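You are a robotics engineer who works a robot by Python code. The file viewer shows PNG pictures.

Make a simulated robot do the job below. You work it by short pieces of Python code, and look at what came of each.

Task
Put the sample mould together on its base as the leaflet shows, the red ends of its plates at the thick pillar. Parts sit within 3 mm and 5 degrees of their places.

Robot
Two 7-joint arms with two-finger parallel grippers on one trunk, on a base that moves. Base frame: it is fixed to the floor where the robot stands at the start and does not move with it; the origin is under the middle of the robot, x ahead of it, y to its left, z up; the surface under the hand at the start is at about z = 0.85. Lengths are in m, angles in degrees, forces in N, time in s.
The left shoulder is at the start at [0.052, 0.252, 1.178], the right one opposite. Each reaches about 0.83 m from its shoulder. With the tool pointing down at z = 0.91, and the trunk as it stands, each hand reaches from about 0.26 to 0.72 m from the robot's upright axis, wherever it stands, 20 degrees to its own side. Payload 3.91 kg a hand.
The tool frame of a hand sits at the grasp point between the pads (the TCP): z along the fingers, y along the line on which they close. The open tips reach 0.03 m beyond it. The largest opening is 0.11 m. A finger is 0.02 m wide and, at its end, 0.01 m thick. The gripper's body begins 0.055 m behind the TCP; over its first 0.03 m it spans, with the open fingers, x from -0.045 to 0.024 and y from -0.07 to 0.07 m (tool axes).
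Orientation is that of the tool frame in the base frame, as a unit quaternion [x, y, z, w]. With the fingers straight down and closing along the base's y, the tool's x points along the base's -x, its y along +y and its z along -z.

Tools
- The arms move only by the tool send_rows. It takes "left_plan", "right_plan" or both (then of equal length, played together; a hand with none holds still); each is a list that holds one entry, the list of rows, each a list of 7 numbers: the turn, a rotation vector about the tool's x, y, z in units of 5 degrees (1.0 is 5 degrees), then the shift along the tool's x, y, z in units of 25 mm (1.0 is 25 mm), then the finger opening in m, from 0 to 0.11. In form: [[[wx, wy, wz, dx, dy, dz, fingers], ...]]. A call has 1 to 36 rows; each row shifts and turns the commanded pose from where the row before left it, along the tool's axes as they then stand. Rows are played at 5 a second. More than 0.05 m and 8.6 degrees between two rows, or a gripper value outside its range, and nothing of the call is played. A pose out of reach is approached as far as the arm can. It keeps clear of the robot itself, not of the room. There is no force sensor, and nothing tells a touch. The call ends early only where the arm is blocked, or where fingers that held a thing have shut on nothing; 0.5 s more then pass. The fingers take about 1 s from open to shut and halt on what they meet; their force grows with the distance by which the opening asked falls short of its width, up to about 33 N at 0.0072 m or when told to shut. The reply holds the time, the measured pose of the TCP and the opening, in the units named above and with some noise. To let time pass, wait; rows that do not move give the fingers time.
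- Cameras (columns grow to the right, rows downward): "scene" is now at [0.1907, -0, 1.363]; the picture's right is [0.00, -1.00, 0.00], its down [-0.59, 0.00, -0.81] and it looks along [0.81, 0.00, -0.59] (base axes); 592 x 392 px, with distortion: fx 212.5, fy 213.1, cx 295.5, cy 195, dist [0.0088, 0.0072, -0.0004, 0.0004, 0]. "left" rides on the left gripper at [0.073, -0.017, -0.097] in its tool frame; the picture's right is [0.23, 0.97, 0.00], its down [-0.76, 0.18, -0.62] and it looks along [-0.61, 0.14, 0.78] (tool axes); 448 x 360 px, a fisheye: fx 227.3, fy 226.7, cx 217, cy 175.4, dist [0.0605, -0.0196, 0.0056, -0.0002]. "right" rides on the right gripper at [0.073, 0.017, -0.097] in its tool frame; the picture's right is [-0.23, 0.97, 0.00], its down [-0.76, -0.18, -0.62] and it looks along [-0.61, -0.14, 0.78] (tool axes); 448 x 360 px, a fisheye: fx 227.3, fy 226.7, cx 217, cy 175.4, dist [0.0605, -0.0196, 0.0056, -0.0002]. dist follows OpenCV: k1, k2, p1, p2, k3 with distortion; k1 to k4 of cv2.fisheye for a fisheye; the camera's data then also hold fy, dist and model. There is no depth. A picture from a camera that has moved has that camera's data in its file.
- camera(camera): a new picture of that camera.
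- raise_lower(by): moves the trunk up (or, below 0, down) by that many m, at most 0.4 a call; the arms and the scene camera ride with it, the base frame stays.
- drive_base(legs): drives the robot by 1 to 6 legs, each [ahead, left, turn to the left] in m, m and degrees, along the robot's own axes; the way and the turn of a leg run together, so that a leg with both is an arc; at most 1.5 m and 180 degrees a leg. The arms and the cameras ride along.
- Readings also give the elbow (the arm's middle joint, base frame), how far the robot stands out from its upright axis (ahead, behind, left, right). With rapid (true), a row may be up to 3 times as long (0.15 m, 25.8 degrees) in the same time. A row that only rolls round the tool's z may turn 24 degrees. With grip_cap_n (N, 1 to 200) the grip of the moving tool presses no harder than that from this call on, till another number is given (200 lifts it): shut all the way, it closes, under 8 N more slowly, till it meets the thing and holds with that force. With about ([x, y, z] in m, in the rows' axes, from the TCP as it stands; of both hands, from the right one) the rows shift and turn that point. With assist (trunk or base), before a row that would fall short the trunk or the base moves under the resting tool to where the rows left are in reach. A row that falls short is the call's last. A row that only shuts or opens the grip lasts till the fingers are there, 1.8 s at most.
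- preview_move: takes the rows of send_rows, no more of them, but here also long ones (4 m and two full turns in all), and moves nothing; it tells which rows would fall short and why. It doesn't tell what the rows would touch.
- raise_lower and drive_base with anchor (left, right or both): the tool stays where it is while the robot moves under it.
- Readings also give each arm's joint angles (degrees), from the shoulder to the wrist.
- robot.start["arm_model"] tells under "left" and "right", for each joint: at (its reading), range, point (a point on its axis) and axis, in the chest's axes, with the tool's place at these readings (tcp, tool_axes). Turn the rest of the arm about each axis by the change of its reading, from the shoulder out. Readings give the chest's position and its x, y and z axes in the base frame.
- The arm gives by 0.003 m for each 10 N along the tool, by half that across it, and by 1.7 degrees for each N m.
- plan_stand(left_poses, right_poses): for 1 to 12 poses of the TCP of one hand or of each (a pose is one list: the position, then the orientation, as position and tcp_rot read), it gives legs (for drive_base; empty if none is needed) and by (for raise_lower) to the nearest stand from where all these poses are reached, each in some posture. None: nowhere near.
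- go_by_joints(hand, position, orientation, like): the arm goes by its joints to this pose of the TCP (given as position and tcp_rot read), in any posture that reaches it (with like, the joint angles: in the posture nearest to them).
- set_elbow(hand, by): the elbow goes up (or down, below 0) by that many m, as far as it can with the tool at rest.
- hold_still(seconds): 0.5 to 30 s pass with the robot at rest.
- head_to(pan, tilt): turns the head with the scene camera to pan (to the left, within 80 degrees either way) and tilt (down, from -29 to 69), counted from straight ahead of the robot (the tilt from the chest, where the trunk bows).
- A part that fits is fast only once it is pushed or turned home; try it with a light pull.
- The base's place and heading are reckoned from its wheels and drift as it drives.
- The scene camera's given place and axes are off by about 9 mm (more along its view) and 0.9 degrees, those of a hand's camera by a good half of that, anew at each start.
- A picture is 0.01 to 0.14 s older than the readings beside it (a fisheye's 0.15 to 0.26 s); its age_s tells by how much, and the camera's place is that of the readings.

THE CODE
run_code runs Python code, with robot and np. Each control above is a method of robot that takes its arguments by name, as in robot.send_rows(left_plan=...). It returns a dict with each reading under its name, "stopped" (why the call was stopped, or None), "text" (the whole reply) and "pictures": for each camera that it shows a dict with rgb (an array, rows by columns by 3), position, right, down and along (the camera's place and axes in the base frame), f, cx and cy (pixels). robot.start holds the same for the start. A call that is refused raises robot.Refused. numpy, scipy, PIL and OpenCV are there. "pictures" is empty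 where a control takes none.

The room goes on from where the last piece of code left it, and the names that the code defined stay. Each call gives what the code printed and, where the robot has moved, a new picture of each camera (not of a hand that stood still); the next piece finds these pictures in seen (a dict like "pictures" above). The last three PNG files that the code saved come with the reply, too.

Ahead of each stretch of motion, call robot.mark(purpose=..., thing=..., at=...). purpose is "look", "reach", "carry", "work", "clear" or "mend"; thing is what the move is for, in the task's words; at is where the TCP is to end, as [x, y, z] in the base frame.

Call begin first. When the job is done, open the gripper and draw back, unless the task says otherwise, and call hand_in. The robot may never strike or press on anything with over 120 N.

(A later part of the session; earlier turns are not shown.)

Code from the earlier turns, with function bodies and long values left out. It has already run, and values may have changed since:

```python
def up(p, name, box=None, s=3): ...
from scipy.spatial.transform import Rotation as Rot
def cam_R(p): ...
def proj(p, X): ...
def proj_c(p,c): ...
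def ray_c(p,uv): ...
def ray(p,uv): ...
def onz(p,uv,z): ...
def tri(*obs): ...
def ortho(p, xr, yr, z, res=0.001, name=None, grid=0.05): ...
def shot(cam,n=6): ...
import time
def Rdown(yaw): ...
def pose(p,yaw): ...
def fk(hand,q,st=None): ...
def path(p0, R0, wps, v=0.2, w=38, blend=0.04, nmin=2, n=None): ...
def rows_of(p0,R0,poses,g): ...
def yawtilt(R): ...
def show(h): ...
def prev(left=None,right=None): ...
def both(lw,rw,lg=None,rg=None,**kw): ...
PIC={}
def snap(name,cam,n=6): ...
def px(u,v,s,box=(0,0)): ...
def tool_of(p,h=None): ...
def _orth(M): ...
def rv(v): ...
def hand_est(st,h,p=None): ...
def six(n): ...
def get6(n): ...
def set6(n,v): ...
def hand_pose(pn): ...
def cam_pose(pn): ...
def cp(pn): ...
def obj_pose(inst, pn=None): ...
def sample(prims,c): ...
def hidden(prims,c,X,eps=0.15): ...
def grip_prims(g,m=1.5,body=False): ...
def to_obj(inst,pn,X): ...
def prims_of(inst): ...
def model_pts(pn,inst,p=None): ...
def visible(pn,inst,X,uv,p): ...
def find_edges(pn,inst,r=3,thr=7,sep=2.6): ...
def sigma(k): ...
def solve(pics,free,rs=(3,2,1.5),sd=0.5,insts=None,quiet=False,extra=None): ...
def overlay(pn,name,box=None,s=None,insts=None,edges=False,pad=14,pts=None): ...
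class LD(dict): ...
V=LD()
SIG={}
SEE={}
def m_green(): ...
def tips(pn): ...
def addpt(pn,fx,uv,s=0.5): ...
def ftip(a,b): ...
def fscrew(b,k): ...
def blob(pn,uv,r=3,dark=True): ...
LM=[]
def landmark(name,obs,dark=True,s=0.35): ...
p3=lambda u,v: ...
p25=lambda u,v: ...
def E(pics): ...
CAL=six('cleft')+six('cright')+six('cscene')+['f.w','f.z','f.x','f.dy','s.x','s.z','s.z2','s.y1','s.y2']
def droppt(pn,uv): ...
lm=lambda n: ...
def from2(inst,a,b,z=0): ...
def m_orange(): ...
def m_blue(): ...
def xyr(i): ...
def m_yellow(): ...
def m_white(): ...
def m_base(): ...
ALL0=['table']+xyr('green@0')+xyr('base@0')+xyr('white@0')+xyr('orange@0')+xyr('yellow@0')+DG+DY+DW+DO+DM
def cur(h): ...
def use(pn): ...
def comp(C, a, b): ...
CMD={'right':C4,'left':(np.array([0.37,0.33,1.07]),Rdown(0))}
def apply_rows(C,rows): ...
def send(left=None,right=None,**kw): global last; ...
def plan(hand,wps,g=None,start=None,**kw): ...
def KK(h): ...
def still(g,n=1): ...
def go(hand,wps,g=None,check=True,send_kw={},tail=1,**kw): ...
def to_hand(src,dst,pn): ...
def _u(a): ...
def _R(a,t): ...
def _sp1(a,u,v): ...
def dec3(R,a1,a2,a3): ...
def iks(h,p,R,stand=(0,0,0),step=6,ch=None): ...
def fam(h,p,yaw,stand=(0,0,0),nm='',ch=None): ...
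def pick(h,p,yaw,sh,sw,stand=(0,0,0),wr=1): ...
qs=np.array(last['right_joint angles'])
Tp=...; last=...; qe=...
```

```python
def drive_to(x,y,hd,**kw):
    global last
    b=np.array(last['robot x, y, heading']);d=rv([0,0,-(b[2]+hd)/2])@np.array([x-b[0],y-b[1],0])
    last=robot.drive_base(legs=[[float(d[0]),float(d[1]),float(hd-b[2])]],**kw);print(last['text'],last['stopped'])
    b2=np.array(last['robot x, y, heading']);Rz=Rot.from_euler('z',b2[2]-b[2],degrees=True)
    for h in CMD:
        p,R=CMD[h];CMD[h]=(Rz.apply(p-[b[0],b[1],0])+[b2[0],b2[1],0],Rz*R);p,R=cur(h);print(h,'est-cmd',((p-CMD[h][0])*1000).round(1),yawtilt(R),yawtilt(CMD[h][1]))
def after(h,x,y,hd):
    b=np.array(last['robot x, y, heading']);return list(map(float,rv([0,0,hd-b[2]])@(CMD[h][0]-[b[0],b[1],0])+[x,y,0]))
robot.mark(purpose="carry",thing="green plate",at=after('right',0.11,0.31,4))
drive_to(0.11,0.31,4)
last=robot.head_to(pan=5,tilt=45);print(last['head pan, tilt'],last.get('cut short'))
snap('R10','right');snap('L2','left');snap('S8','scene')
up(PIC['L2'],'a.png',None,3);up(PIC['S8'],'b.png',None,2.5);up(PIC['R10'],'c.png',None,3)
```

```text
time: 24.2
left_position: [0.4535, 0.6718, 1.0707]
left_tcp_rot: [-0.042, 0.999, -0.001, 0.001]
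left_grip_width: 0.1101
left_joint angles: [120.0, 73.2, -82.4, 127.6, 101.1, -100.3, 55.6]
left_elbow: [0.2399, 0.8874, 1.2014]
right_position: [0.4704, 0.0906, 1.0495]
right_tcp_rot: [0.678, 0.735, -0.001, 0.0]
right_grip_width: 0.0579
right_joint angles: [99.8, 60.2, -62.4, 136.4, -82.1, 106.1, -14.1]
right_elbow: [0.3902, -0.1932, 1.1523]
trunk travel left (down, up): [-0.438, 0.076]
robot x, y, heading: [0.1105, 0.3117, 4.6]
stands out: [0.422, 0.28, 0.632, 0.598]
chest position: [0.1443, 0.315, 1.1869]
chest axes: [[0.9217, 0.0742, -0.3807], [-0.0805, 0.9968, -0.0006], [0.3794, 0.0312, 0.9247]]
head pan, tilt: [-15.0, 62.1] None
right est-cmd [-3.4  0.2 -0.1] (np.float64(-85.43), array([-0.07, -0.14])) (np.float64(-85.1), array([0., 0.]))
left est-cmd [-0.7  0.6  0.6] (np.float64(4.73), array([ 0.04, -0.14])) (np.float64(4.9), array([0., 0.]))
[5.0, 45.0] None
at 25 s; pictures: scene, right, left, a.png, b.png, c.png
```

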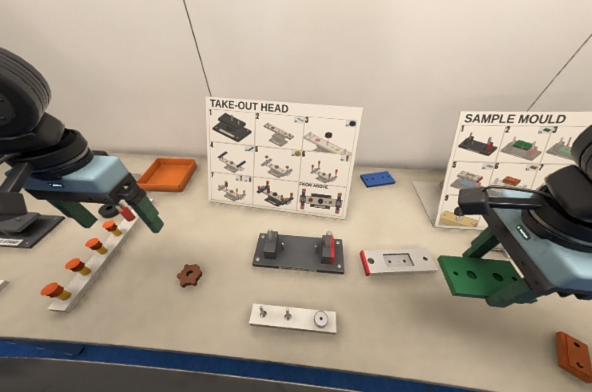

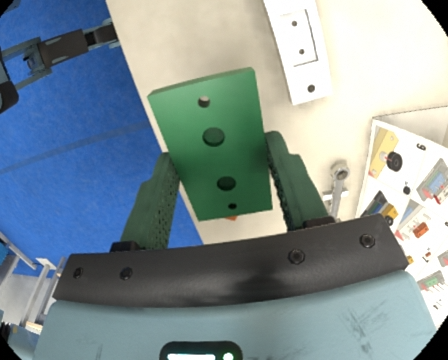

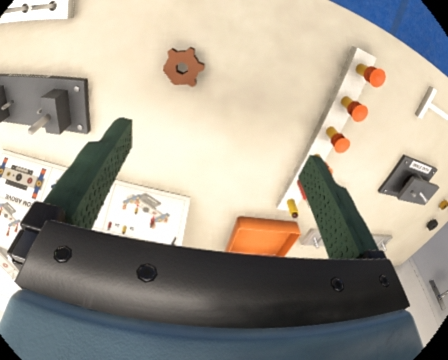

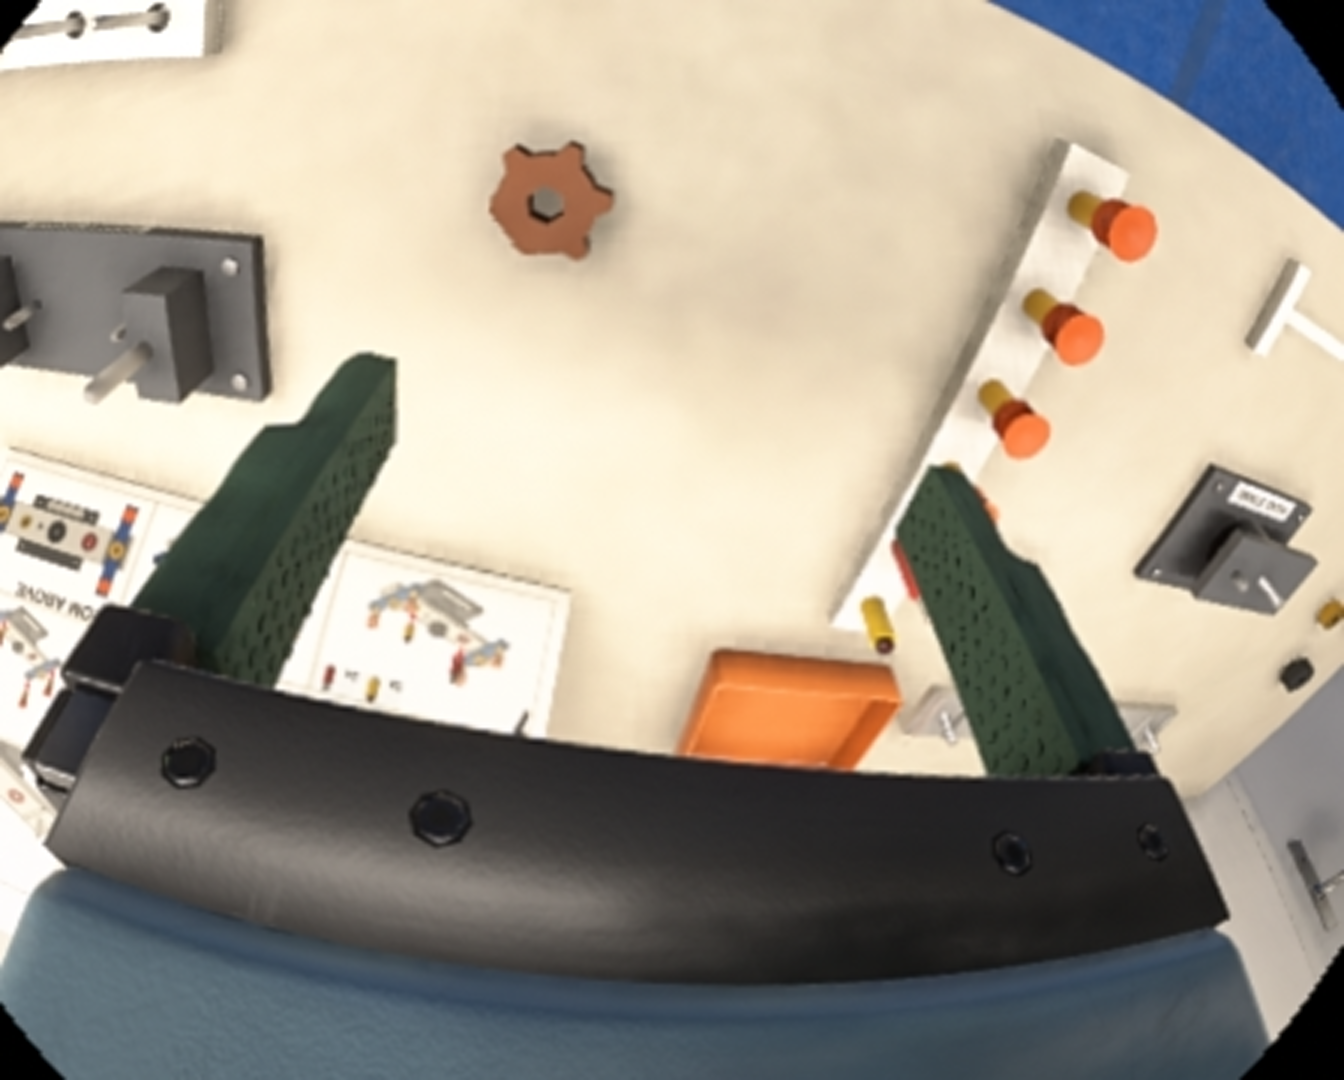

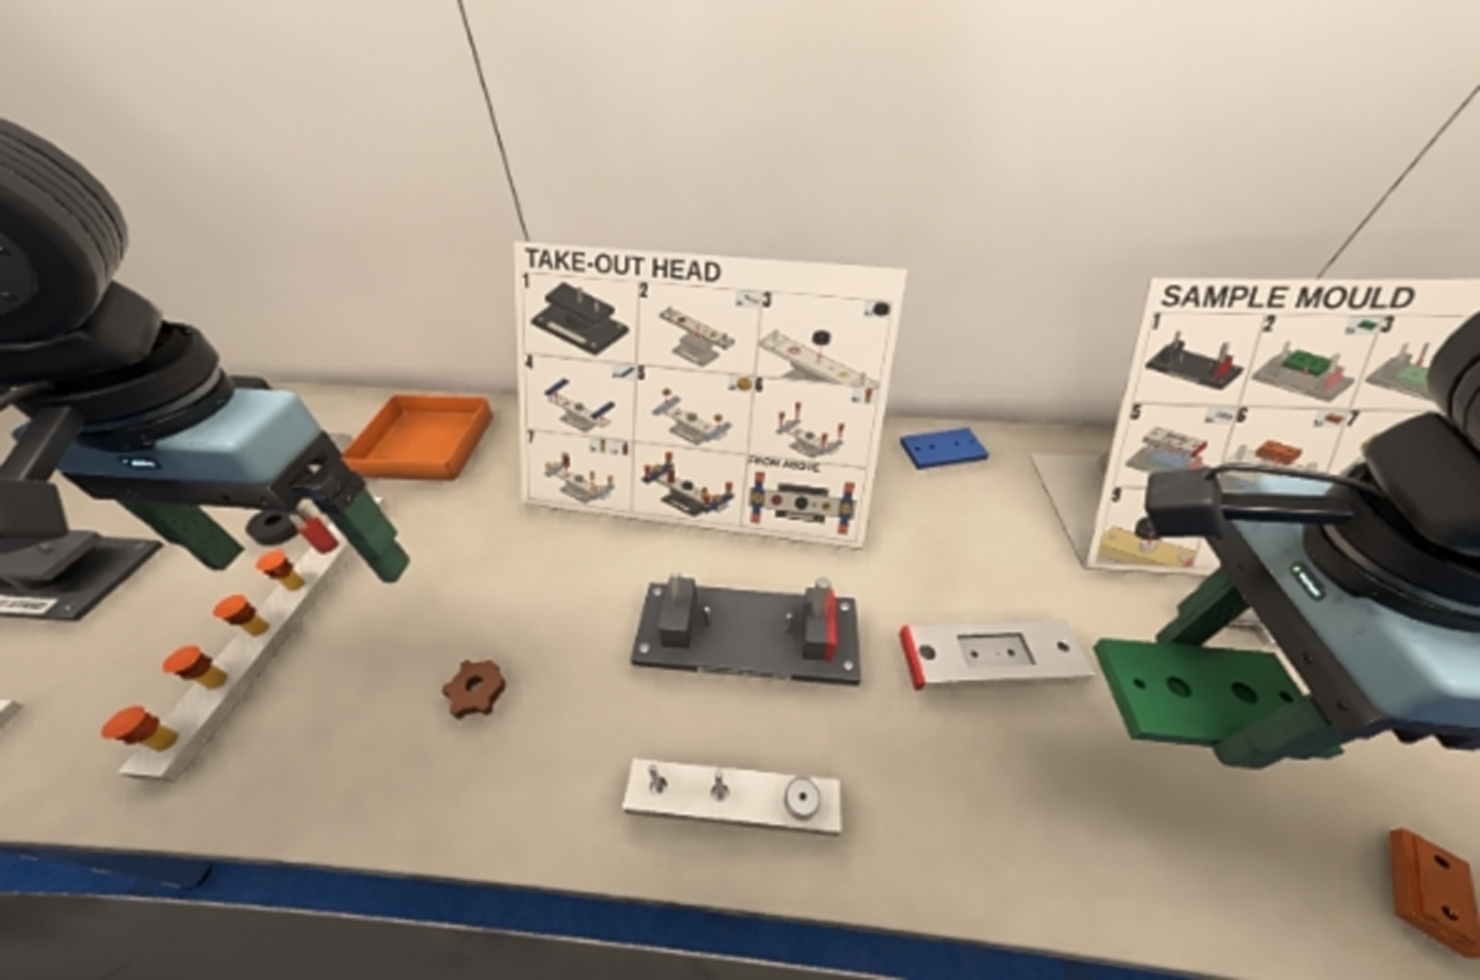

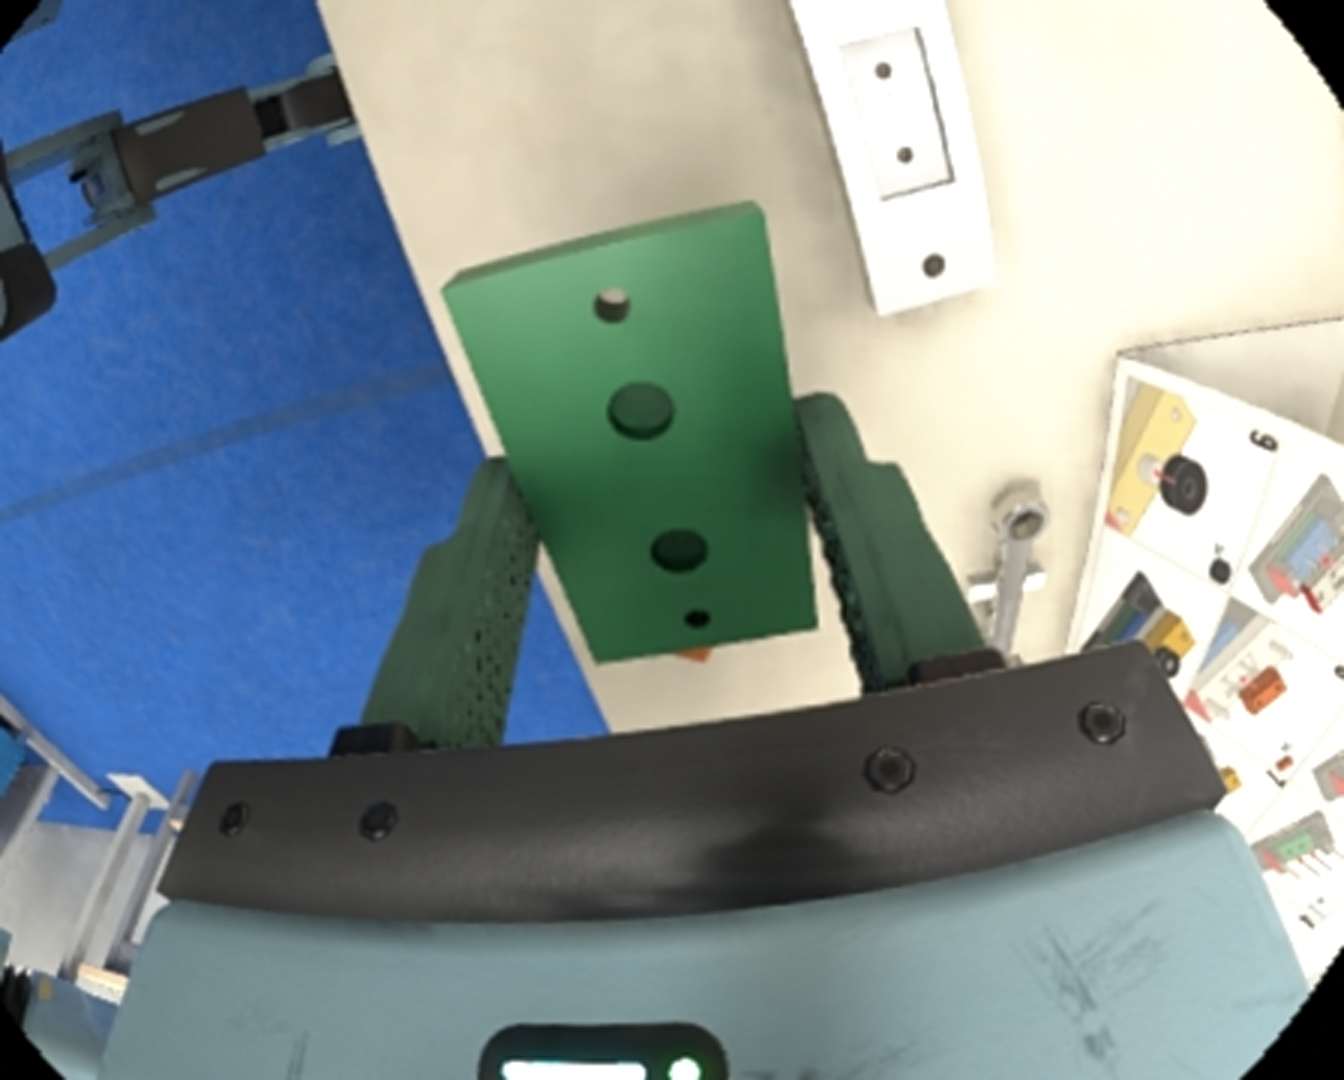

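```python
c=cp('S8')
sc=onz(c,[p25(644,648),p25(659,592),p25(845,605),p25(848,665)],0.865)*1000;print(sc)
from2('base@A',(sc[0]+sc[1])/2,(sc[2]+sc[3])/2)
w=onz(c,[p25(1063,646),p25(927,652)],0.868)*1000;from2('white@A',w[0],w[1])
SEE['S8']=['base@A','white@A'];SEE['L2']=['base@A'];SEE['R10']=['white@A','green#0']
PIC['S8']['link']='R10';SEE['S8']+=['green#0']
pa=['S8','L2','R10']
solve(pa,E(pa)+xyr('base@A')+xyr('white@A'),rs=(3,2,1.5))
print('ring',tri((c,p25(270,522)),(cp('L1'),p3(1238,682))),onz(c,p25(270,522),0.868))
print('pins',tri((c,p25(657,784)),(cp('L2'),p3(157,18))),tri((c,p25(720,791)),(cp('L2'),p3(75,24))),tri((c,p25(652,768)),(cp('L2'),p3(92,24))))
overlay('S8','a.png',insts=['base@A']);overlay('L2','b.png',(0,0,130,150));up(PIC['S8'],'c.png',(240,290,345,340),11)
```

```text
[[517.7661 475.1505 865.    ]
 [581.8982 478.3566 865.    ]
 [599.1728 284.618  865.    ]
 [533.7692 279.7415 865.    ]]
base@A [558.1516 379.4667   0.       0.       0.     -85.1123] 195.28391038164392
white@A [572.8184 141.8541   0.       0.       0.     102.6657] 131.8492327269225
S8 base@A n53 0.18; S8 white@A n83 0.30; S8 green#0 n64 0.22; L2 base@A n104 0.33; R10 white@A n56 0.40; R10 green#0 n88 0.26
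  eS8 x=-0.24(0.46) y=-0.12(0.48) z=0.02(0.47) rx=-0.02(0.05) ry=0.06(0.05) rz=-0.01(0.06)
  eL2 x=0.38(0.49) y=-0.02(0.48) z=0.03(0.48) rx=-0.01(0.06) ry=-0.03(0.06) rz=0.02(0.06)
  eR10 x=-0.14(0.44) y=0.14(0.45) z=0.38(0.40) rx=-0.01(0.06) ry=-0.04(0.06) rz=0.02(0.07)
  base@A x=557.04(0.51) y=379.74(0.49) rz=-85.59(0.14)
  white@A x=572.08(0.50) y=141.98(0.50) rz=102.43(0.16)
ring (array([0.6014, 0.961 , 0.8603]), [0.0011265505557432217, 0.00112655055574326]) [[0.5974 0.9508 0.868 ]]
pins (array([0.4037, 0.4292, 0.8676]), [0.0005244978779758271, 0.0005244978779759815]) (array([0.4076, 0.3783, 0.8658]), [0.0007718981826498202, 0.000771898182649815]) (array([0.4033, 0.4279, 0.9098]), [0.00011701138087896404, 0.00011701138087891304])
a.png S8 box (237, 216, 357, 287) scale 10
b.png L2 box (0, 0, 130, 150) scale 6
at 25 s; pictures: a.png, b.png, c.png
```

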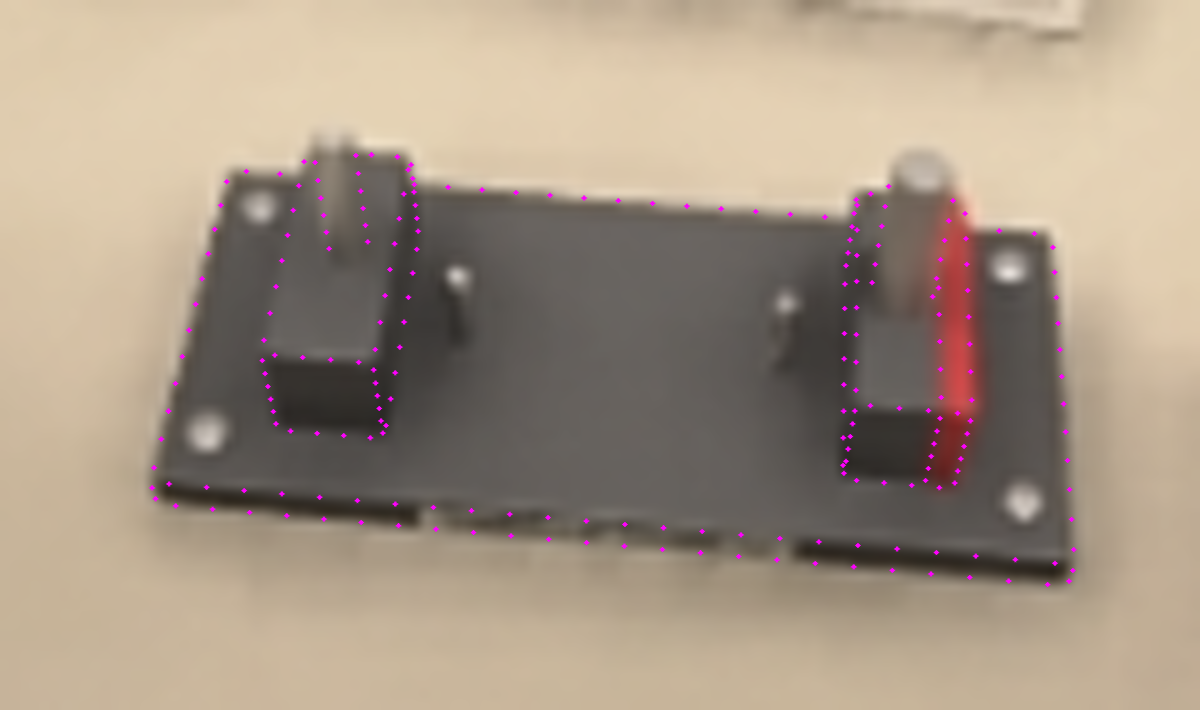

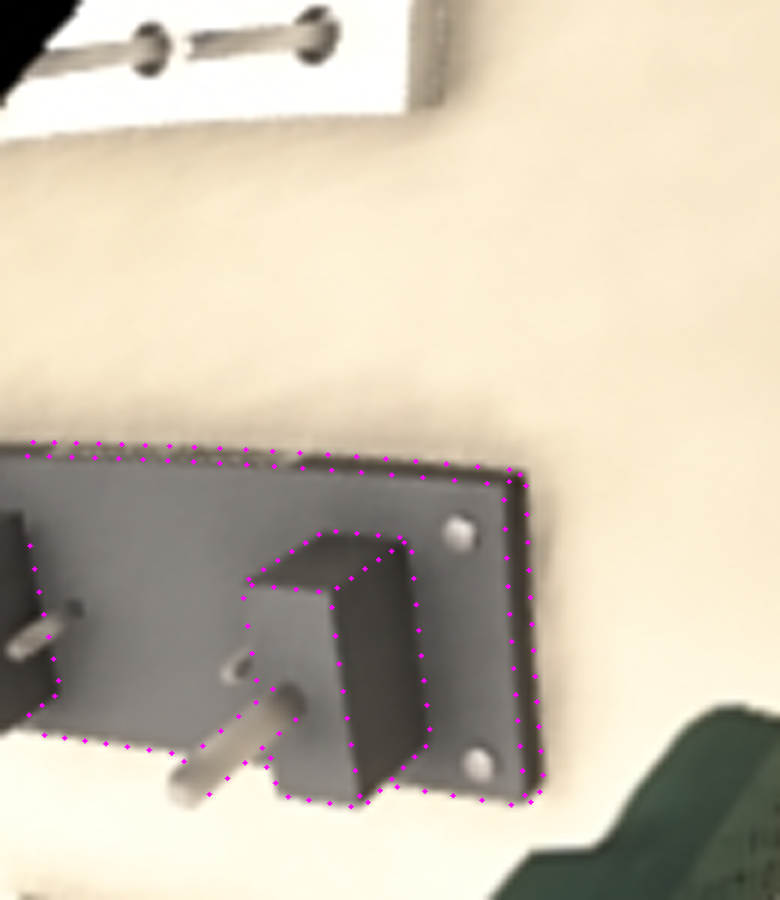

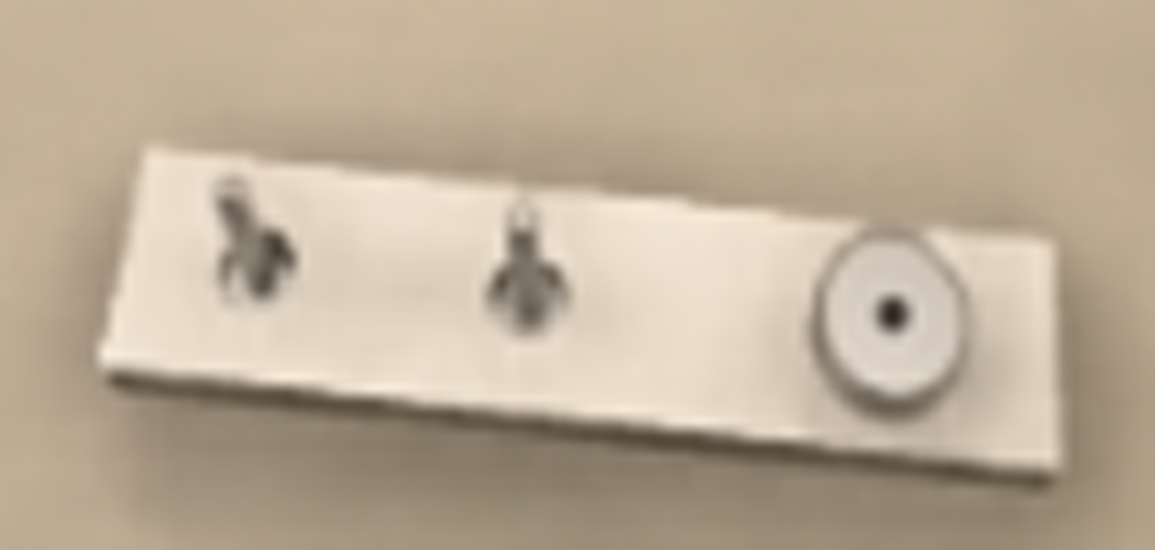

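```python
def go2(lw,rw,lg=None,rg=None,tail=1,**kw):
    a,b=both(lw,rw,lg,rg,**kw);a+=still(a[-1][6],tail);b+=still(b[-1][6],tail)
    if prev(a,b)!='every row is in reach': raise RuntimeError('not in reach')
    return send(a,b)
for h,n in (('right','R10'),('left','L2')):
    t,R=hand_pose(n);print(h,t-CMD[h][0]);CMD[h]=(t,Rdown(yawtilt(Rot.from_matrix(R))[0]))
b=get6('base@A');Tp=[b[0]/1000,b[1]/1000,0.995]
robot.mark(purpose="carry",thing="green plate",at=Tp)
go2([([0.38,0.43,1.0],Rdown(4.4))],[([0.55,0.34,1.03],Rdown(b[5])),(Tp,Rdown(b[5]))],lg=0.05,v=0.16)
snap('R11','right');snap('L3','left');snap('S9','scene')
SEE['R11']=['base@A','green#0'];SEE['L3']=['base@A'];pa+=['R11','L3']
solve(pa,E(pa)+xyr('base@A')+xyr('white@A')+six('green#0'),rs=(3,2,1.5))
overlay('R11','a.png',(100,0,330,240));overlay('L3','b.png',(100,40,350,260));print(hand_pose('R11')[0]-CMD['right'][0],get6('eR11'),get6('eL3'))
```

```text
right [-0.004  -0.0007 -0.0001]
left [-0.0007 -0.0008  0.0009]
14 rows: every row is in reach
t 28.6 stopped None ["left joints allow a turn about the tool's z of: [280.0, -60.0]", "right joints allow a turn about the tool's z of: [180.0, -160.0]"] chest [0.144, 0.3143, 1.1881] base [0.1104, 0.3114, 4.6]
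left [0.3811 0.4315 1.0012] (np.float64(4.27), array([-0.07, -0.21])) grip 0.0503 q [113.8, 31.1, -88.9, 140.4, 92.3, -90.0, 109.0] elbow [0.4293, 0.7353, 1.1879]
   est [0.3811 0.4315 1.0012] (np.float64(4.27), array([-0.07, -0.21])) est-cmd mm [1.1 1.5 1.2] cmd (np.float64(4.4), array([0., 0.]))
right [0.5575 0.3795 0.9946] (np.float64(-85.4), array([-0.08, -0.13])) grip 0.0579 q [107.2, 7.7, -83.3, 91.4, -94.8, 96.3, -6.8] elbow [0.5159, 0.0749, 1.1538]
   est [0.5575 0.3795 0.9946] (np.float64(-85.4), array([-0.08, -0.13])) est-cmd mm [ 0.5 -0.2 -0.4] cmd (np.float64(-85.59), array([0., 0.]))
S8 base@A n53 0.18; S8 white@A n83 0.30; S8 green#0 n64 0.22; L2 base@A n104 0.33; R10 white@A n56 0.39; R10 green#0 n88 0.25; R11 base@A n58 0.38; R11 green#0 n89 0.19; L3 base@A n117 0.43
  base@A x=556.97(0.34) y=379.64(0.33) rz=-85.59(0.09)
  white@A x=572.01(0.43) y=141.94(0.44) rz=102.41(0.16)
  green#0 x=0.25(0.08) y=-0.06(0.06) z=-31.63(0.13) rx=0.01(0.29) ry=-0.00(0.13) rz=0.27(0.07)
a.png R11 box (100, 0, 330, 240) scale 4
b.png L3 box (100, 40, 350, 260) scale 4
[ 0.0005  0.0001 -0.0008] [ 0.1041  0.3839 -0.184   0.002  -0.0219 -0.0039] [ 0.0303 -0.2656 -0.5529 -0.0101  0.0253 -0.0086]
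at 29 s; pictures: scene, right, left, a.png, b.png
```

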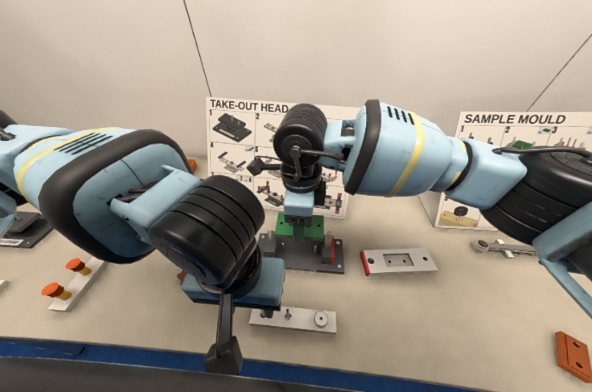

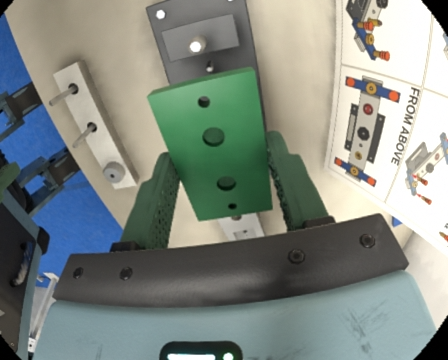

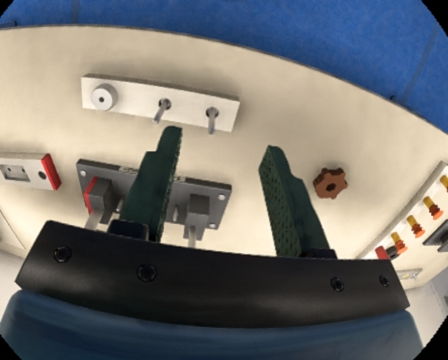

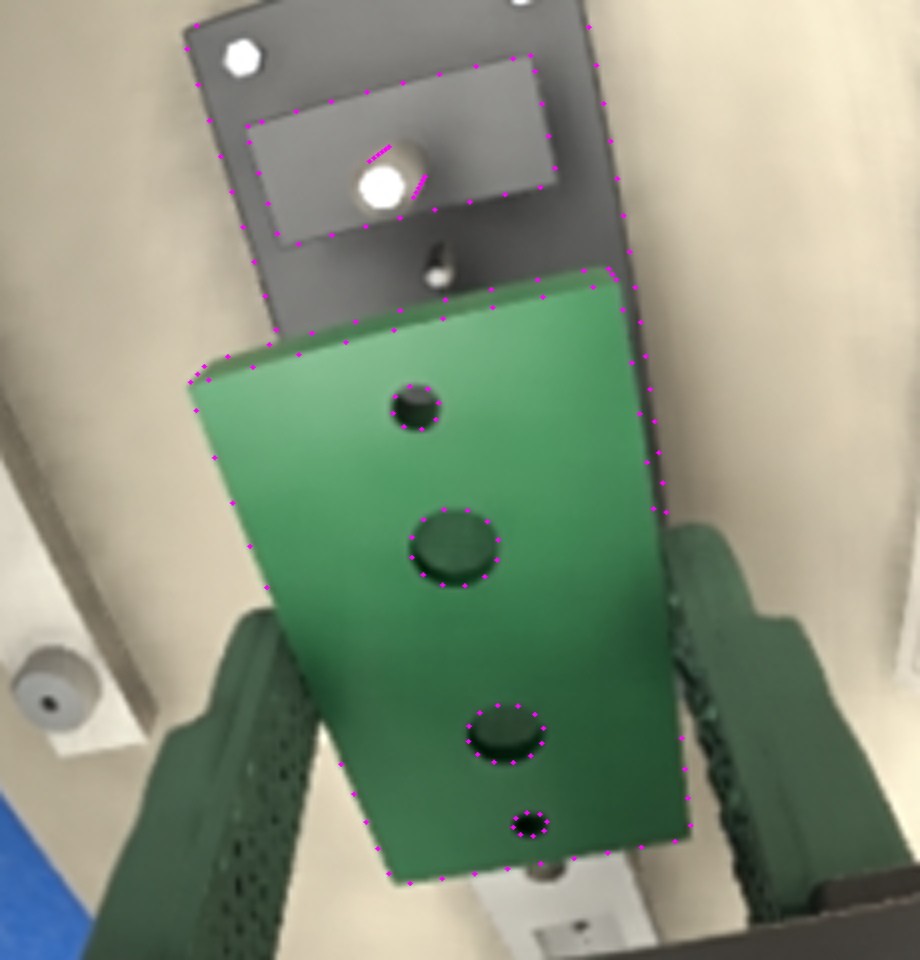

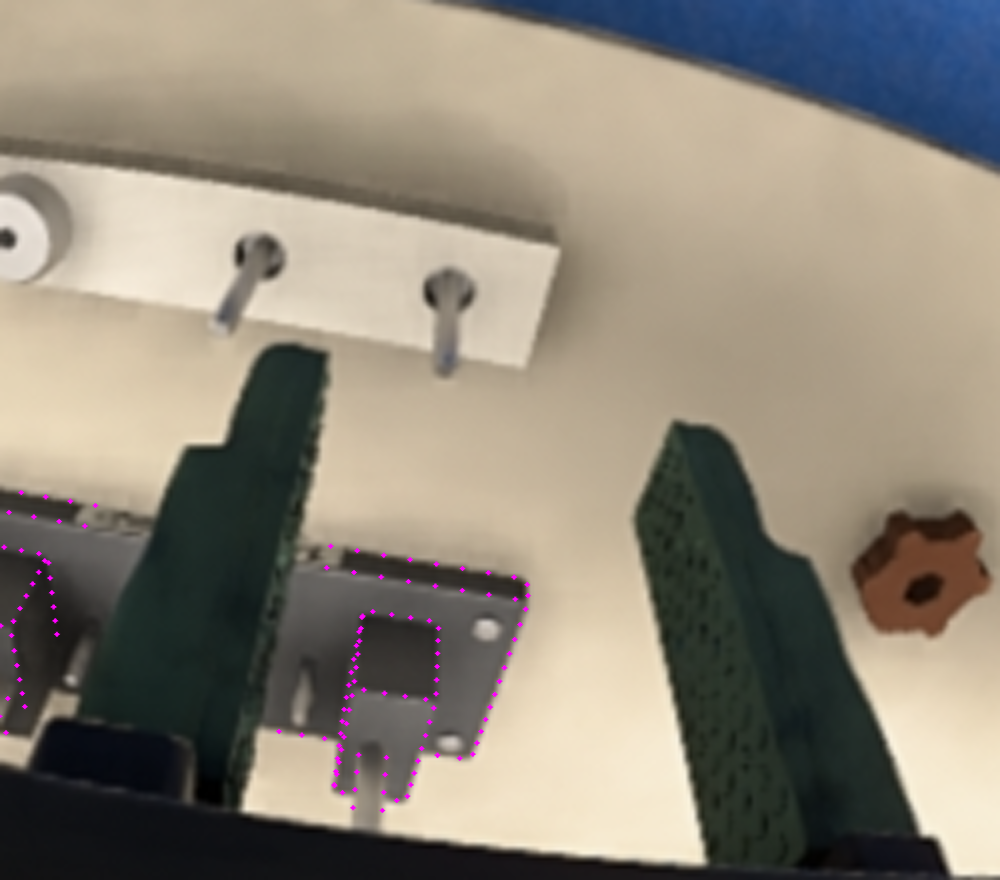

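```python
def opt(inst,f):
    def g(pn):
        t,R=obj_pose(inst,pn);return t+R@np.array(f(),float)/1000
    return g
def trio(obs):
    # triangulate in an object's frame from pictures of several stands
    A=np.zeros((3,3));b=np.zeros(3);L=[]
    for pn,inst,uv in obs:
        p=cp(pn);t,R=obj_pose(inst,pn);o=(p['position']-t)@R*1000;d=ray(p,uv)[0]@R;M=np.eye(3)-np.outer(d,d);w=1/(o@o);A+=w*M;b+=w*M@o;L.append((M,o))
    X=np.linalg.solve(A,b);return X.round(2),[round(float(np.linalg.norm(M@(X-o))),2) for M,o in L]
sb=lambda u,v:px(u,v,10,(237,216));l1=lambda u,v:px(u,v,7,(144,141));r11=lambda u,v:px(u,v,4,(100,0));l3=lambda u,v:px(u,v,4,(100,40));l2=lambda u,v:px(u,v,6)
print('guide -',trio([('R11','base@A',r11(437,277)),('S8','base@A',sb(457,276)),('L1','base@0',l1(709,427)),('L2','base@A',l2(231,675))]))
print('guide +',trio([('S8','base@A',sb(786,302)),('L1','base@0',l1(379,394)),('L2','base@A',l2(15,652)),('L3','base@A',l3(72,681))]))
print('thin',trio([('R11','base@A',r11(382,187)),('S8','base@A',sb(332,138)),('L2','base@A',l2(183,795))]))
print('thick',trio([('S8','base@A',sb(922,171)),('L1','base@0',l1(238,577)),('S3','base@0',px(414,138,5,(25,120)))]))
print('screw',trio([('R11','base@A',r11(242,58)),('S8','base@A',sb(207,432)),('L3','base@A',l3(486,630)),('L2','base@A',l2(458,533))]))
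print('screw',trio([('S8','base@A',sb(260,208)),('L3','base@A',l3(450,743)),('L2','base@A',l2(478,765))]))
def rel(inst,ref,pn):
    t,R=obj_pose(inst,pn);tb,Rb=obj_pose(ref,pn);return np.r_[(t-tb)@Rb*1000,np.degrees(Rot.from_matrix(Rb.T@R).as_rotvec())].round(2)
print(rel('green#0','base@A','R11'))
```

```text
guide - (array([-40.39,   0.36,  39.71]), [0.19, 0.23, 0.52, 0.57])
guide + (array([39.53,  1.06, 39.68]), [0.15, 0.18, 0.34, 0.18])
thin (array([-66.48,   0.13,  93.14]), [0.27, 0.57, 0.76])
thick (array([65.88,  1.03, 98.25]), [0.41, 0.39, 0.76])
screw (array([-98.15, -32.22,  14.96]), [0.11, 0.49, 0.4, 0.45])
screw (array([-98.38,  31.46,  15.06]), [0.5, 0.15, 0.12])
[  0.19   0.52 111.77  -0.05  -0.14   0.45]
at 29 s; pictures: none, as the robot has not moved
```

```python
V.update({'m.gh':40.,'m.ph':98.,'m.ph2':93.,'m.sx':98.,'m.sy':32.,'m.sz':15.})
def gp(s): return lambda:[s*V['g.a'],0,V['m.gh']]
def scw(a,b): return lambda:[a*V['m.sx'],b*V['m.sy'],V['m.sz']]
thin=lambda:[-V['p.a'],0,V['m.ph2']];thick=lambda:[V['p.a'],0,V['m.ph']]
for f,obs in ((gp(-1),[('R11',r11(437,277)),('S8',sb(457,276)),('L1',l1(709,427)),('L2',l2(231,675))]),(gp(1),[('S8',sb(786,302)),('L1',l1(379,394)),('L2',l2(15,652)),('L3',l3(72,681))]),
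  (thin,[('R11',r11(382,187)),('S8',sb(332,138)),('L2',l2(183,795))]),(thick,[('S8',sb(922,171)),('L1',l1(238,577)),('S3',px(414,138,5,(25,120)))]),
  (scw(-1,-1),[('R11',r11(242,58)),('S8',sb(207,432)),('L3',l3(486,630)),('L2',l2(458,533)),('L1',l1(956,283))]),(scw(-1,1),[('S8',sb(260,208)),('L3',l3(450,743)),('L2',l2(478,765))]),
  (scw(1,-1),[('S8',sb(1023,502)),('L1',l1(152,189))]),(scw(1,1),[('S8',sb(1010,267)),('L1',l1(151,384))])):
    for pn,uv in obs: addpt(pn,opt('base@0' if pn in('L1','S3') else 'base@A',f),uv,0.4)
def aim(inst,ref,pn,want,h=None):
    # commanded pose that puts the held part at 'want' (mm, deg) in ref's frame
    h=h or PIC[pn]['cam'];t,R=obj_pose(inst,pn);tb,Rb=obj_pose(ref,pn);th,Rh=hand_pose(pn)
    Rw=Rb@rv([0,0,want[5]])@rv([want[3],want[4],0]);tw=tb+Rb@np.array(want[:3],float)/1000
    D=Rw@R.T;th2=tw+D@(th-t)
    return CMD[h][0]+(th2-th),Rot.from_matrix(D)*CMD[h][1]
a=aim('green#0','base@A','R11',[-0.2,0.25,43,0,0,0.2])
robot.mark(purpose="carry",thing="green plate",at=list(map(float,a[0])))
go('right',[a],v=0.08)
snap('R12','right');snap('L4','left');PIC['L4']['link']='R12'
SEE['R12']=['base@A','green#0'];SEE['L4']=['base@A','green#0'];pa+=['R12','L4']
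solve(pa,E(pa)+xyr('base@A')+xyr('white@A')+six('green#0')+['m.gh','m.ph2','m.sx','m.sy','m.sz'],rs=(3,2,1.5))
print(rel('green#0','base@A','R12'))
overlay('R12','a.png',(100,0,330,240));overlay('L4','b.png',(60,130,260,260));
```

```text
8 rows: every row is in reach
t 30.3 stopped None ["right joints allow a turn about the tool's z of: [190.0, -160.0]"] chest [0.1441, 0.3143, 1.1881] base [0.1104, 0.3114, 4.6]
right [0.5571 0.38   0.9265] (np.float64(-85.88), array([-0.07, -0.24])) grip 0.0579 q [101.5, 7.8, -88.0, 90.3, -100.6, 90.8, -7.3] elbow [0.5137, 0.0727, 1.1192]
   est [0.5571 0.38   0.9265] (np.float64(-85.88), array([-0.07, -0.24])) est-cmd mm [ 0.4 -0.1  0.2] cmd (np.float64(-85.84), array([0.04, 0.14]))
S8 base@A n54 0.18; S8 white@A n83 0.30; S8 green#0 n64 0.22; L2 base@A n104 0.32; R10 white@A n56 0.39; R10 green#0 n88 0.25; R11 base@A n58 0.39; R11 green#0 n89 0.18; L3 base@A n116 0.44; R12 base@A n66 0.56; R12 green#0 n76 0.21; L4 base@A n110 0.43; L4 green#0 n33 0.37
  base@A x=556.91(0.27) y=379.75(0.26) rz=-85.56(0.06)
  white@A x=571.91(0.40) y=141.94(0.41) rz=102.43(0.16)
  green#0 x=0.23(0.06) y=-0.05(0.05) z=-31.58(0.10) rx=0.00(0.25) ry=0.01(0.10) rz=0.27(0.06)
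  m gh=39.79(0.43) ph2=92.94(0.61) sx=98.09(0.23) sy=32.11(0.24) sz=14.61(0.41)
[ 0.09  0.14 45.24 -0.05 -0.08 -0.03]
a.png R12 box (100, 0, 330, 240) scale 4
b.png L4 box (60, 130, 260, 260) scale 6
at 30 s; pictures: scene, right, a.png, b.png
```

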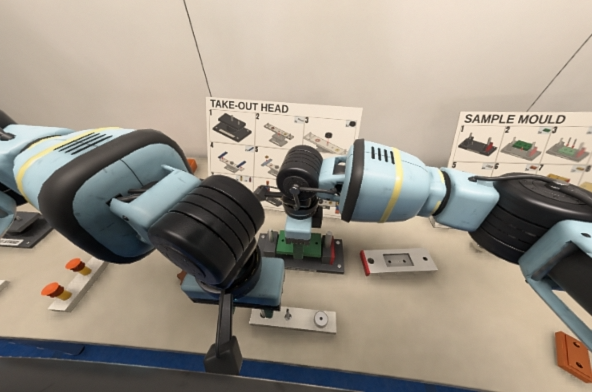

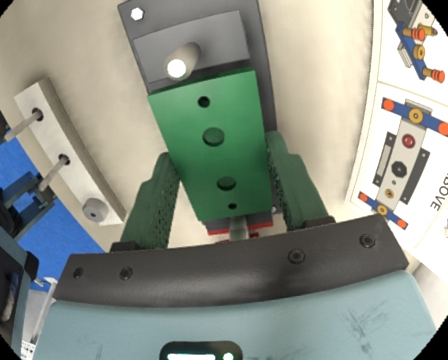

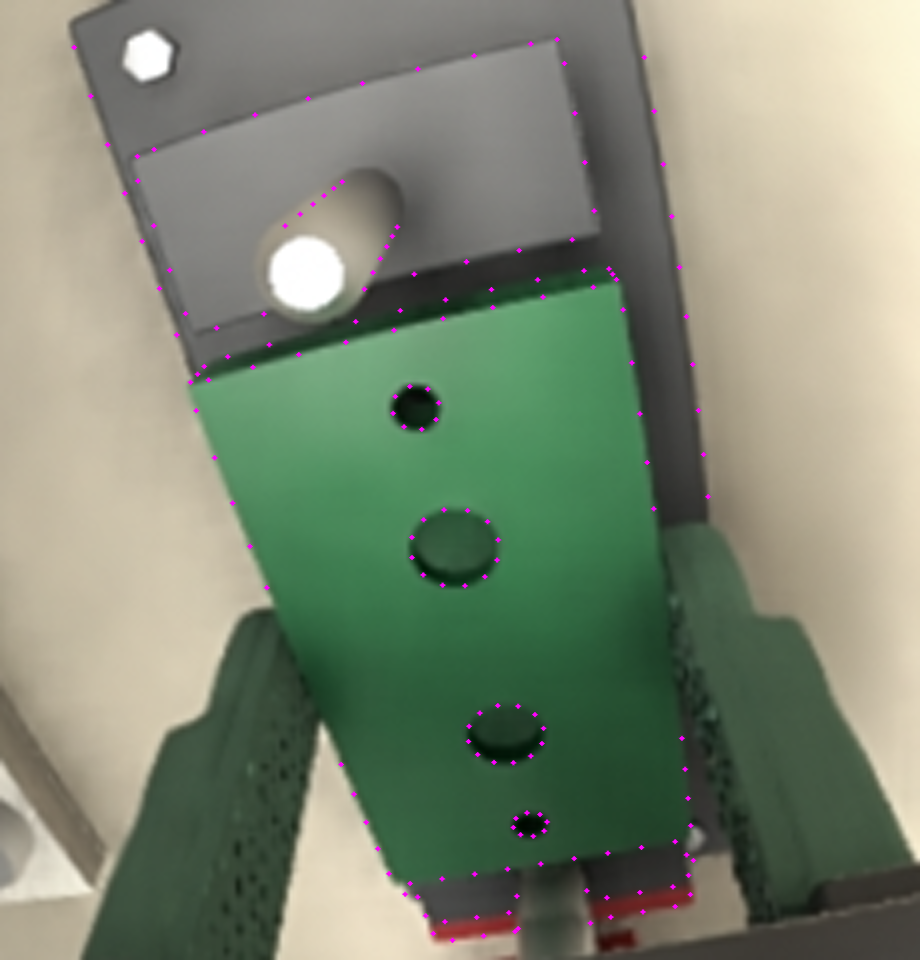

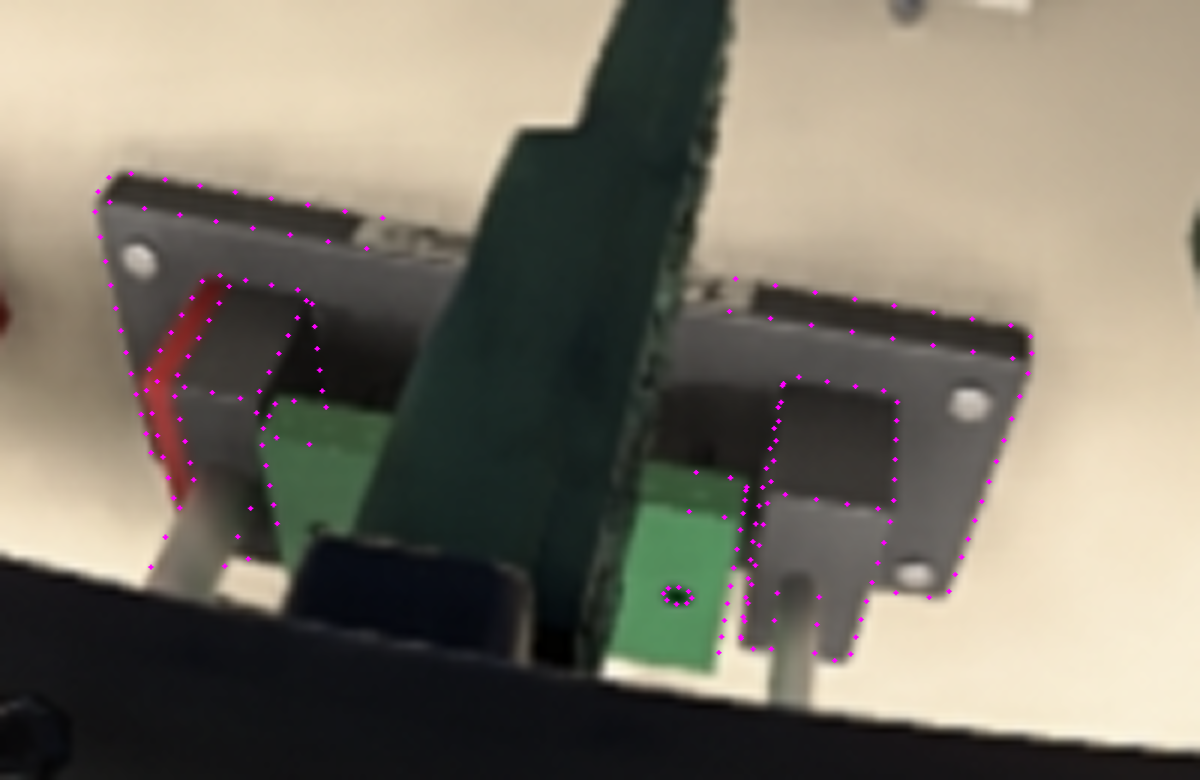

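```python
addpt('R12',opt('base@A',thin),r11(306,273),0.4);addpt('R12',opt('base@A',scw(-1,-1)),r11(148,55),0.4)
l4=lambda u,v:px(u,v,6,(60,130))
for f,uv in ((scw(1,-1),l4(139,260)),(scw(-1,-1),l4(968,404)),(scw(-1,1),l4(914,574))): addpt('L4',opt('base@A',f),uv,0.4)
PIC['L3']['oeps']=-0.7
P0=['R0','R1','R2','R4','R5','R6','L0','L1','S2','S3'];pa=['S8','L2','R10','R11','R12','L4']
for n in ('R2','R4','R5'): SIG['e%s.z'%n]=(0,1.3)
DM2=['m.gh','m.ph2','m.ph','m.sx','m.sy','m.sz']
t0=time.time()
solve(P0+pa,CAL+LM+E(P0+pa)+ALL0+xyr('green@1')+xyr('base@A')+xyr('white@A')+six('green#0')+DM2,rs=(2,1.5));print(time.time()-t0)
print(rel('green#0','base@A','R12'),hand_pose('R12')[0]-CMD['right'][0]);
for n in pa: print(n,get6('e'+n).round(2))
overlay('R12','a.png',(100,0,330,240));overlay('L4','b.png',(60,130,260,260));
```

```text
R0 green@0 n9 0.37; R0 base@0 n47 0.21; R0 white@0 n88 0.21; R0 orange@0 n31 0.37; R0 yellow@0 n71 0.28; R1 green@0 n61 0.34; R1 yellow@0 n43 0.22; R2 green@0 n94 0.19; R2 yellow@0 n73 0.16; R2 pt n2 1.95; R4 green@1 n51 0.22; R4 yellow@0 n53 0.15; R5 green@1 n93 0.14; R5 yellow@0 n66 0.20; R6 green@1 n94 0.18; R6 yellow@0 n52 0.29; L0 base@0 n40 0.24; L0 orange@0 n35 0.39; L1 base@0 n152 0.29; S2 green@0 n40 0.33; S2 base@0 n109 0.22; S2 white@0 n80 0.23; S2 orange@0 n50 0.32; S2 yellow@0 n71 0.20; S3 green@0 n38 0.35; S3 base@0 n112 0.30; S3 white@0 n76 0.16; S3 orange@0 n50 0.31; S3 yellow@0 n69 0.23; S8 base@A n53 0.19; S8 white@A n83 0.22; S8 green#0 n64 0.20; L2 base@A n108 0.31; R10 white@A n58 0.15; R10 green#0 n88 0.25; R11 base@A n58 0.28; R11 green#0 n89 0.17; R12 base@A n67 0.35; R12 green#0 n76 0.21; L4 base@A n109 0.38; L4 green#0 n33 0.31
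  cleft x=-1.26(0.38) y=-3.06(0.28) z=9.86(0.59) rx=-0.32(0.06) ry=-0.47(0.08) rz=0.46(0.08)
  cright x=4.77(0.38) y=-0.57(0.21) z=1.48(0.62) rx=0.15(0.05) ry=0.69(0.06) rz=-0.26(0.07)
  cscene x=-7.65(0.77) y=10.06(0.80) z=2.05(0.71) rx=-0.44(0.07) ry=-0.17(0.07) rz=-0.08(0.06)
  f w=9.64(0.14) z=29.66(0.20) x=-0.07(0.28) dy=0.72(0.25)
  s x=22.97(0.63) z=-64.40(0.60) z2=-64.45(0.60) y1=45.97(0.52) y2=25.22(0.30)
   table=850.21(0.73)
  green@0 x=549.95(0.32) y=-530.41(0.45) rz=-86.41(0.13)
  base@0 x=557.54(0.76) y=376.95(0.65) rz=-85.80(0.10)
  white@0 x=570.89(0.64) y=137.96(0.54) rz=102.34(0.17)
  orange@0 x=441.77(0.48) y=-134.99(0.41) rz=-28.88(0.42)
  yellow@0 x=768.71(0.45) y=-548.28(0.58) rz=168.71(0.09)
  g L=101.84(0.21) W=57.98(0.12) H=11.22(0.20) a=39.94(0.09) b=17.95(0.05) ra=3.11(0.04) rb=6.37(0.03)
  y L=164.34(0.38) W=57.81(0.16) H=23.31(0.15) r1=7.61(0.08) r2=4.83(0.16) r0=6.00(0.11) red=6.09(0.15)
  p a=66.15(0.11)
  w L=164.10(0.48) W=58.21(0.27) H=17.26(0.31) pl=65.24(0.36) pw=32.84(0.39)
  o L=62.35(0.65) W=31.85(0.36) H=14.97(0.77)
  m L=219.10(0.36) W=89.49(0.18) H=11.58(0.21) r0=55.67(0.12) r1=81.55(0.13) rw=56.94(0.17) rh=47.69(0.23) p1=7.26(0.18) p2=4.93(0.06) red=5.55(0.25) gh=40.24(0.46) ph2=93.91(0.53) ph=99.16(0.57) sx=98.10(0.20) sy=32.02(0.18) sz=14.71(0.34)
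  green@1 x=612.01(0.32) y=-513.37(0.45) rz=-85.66(0.10)
  base@A x=556.82(0.36) y=379.92(0.40) rz=-85.50(0.09)
  white@A x=571.67(0.50) y=141.86(0.57) rz=102.58(0.16)
  green#0 x=0.23(0.36) y=-0.05(0.16) z=-31.87(0.68) rx=-0.04(0.26) ry=0.04(0.12) rz=0.27(0.09)
4.370583772659302
[ 0.43  0.14 45.12 -0.13 -0.07 -0.09] [ 0.0004 -0.0002  0.001 ]
S8 [-0.17 -0.08 -0.07 -0.01  0.03  0.  ]
L2 [ 0.09  0.15  0.28  0.01 -0.02 -0.  ]
R10 [-0.16 -0.08  0.1  -0.01 -0.01  0.  ]
R11 [-0.09  0.34 -0.49 -0.01 -0.02 -0.  ]
R12 [ 0.21 -0.08  0.58  0.03  0.03 -0.01]
L4 [ 0.13 -0.25 -0.63 -0.02  0.03  0.01]
a.png R12 box (100, 0, 330, 240) scale 4
b.png L4 box (60, 130, 260, 260) scale 6
at 30 s; pictures: a.png, b.png
```

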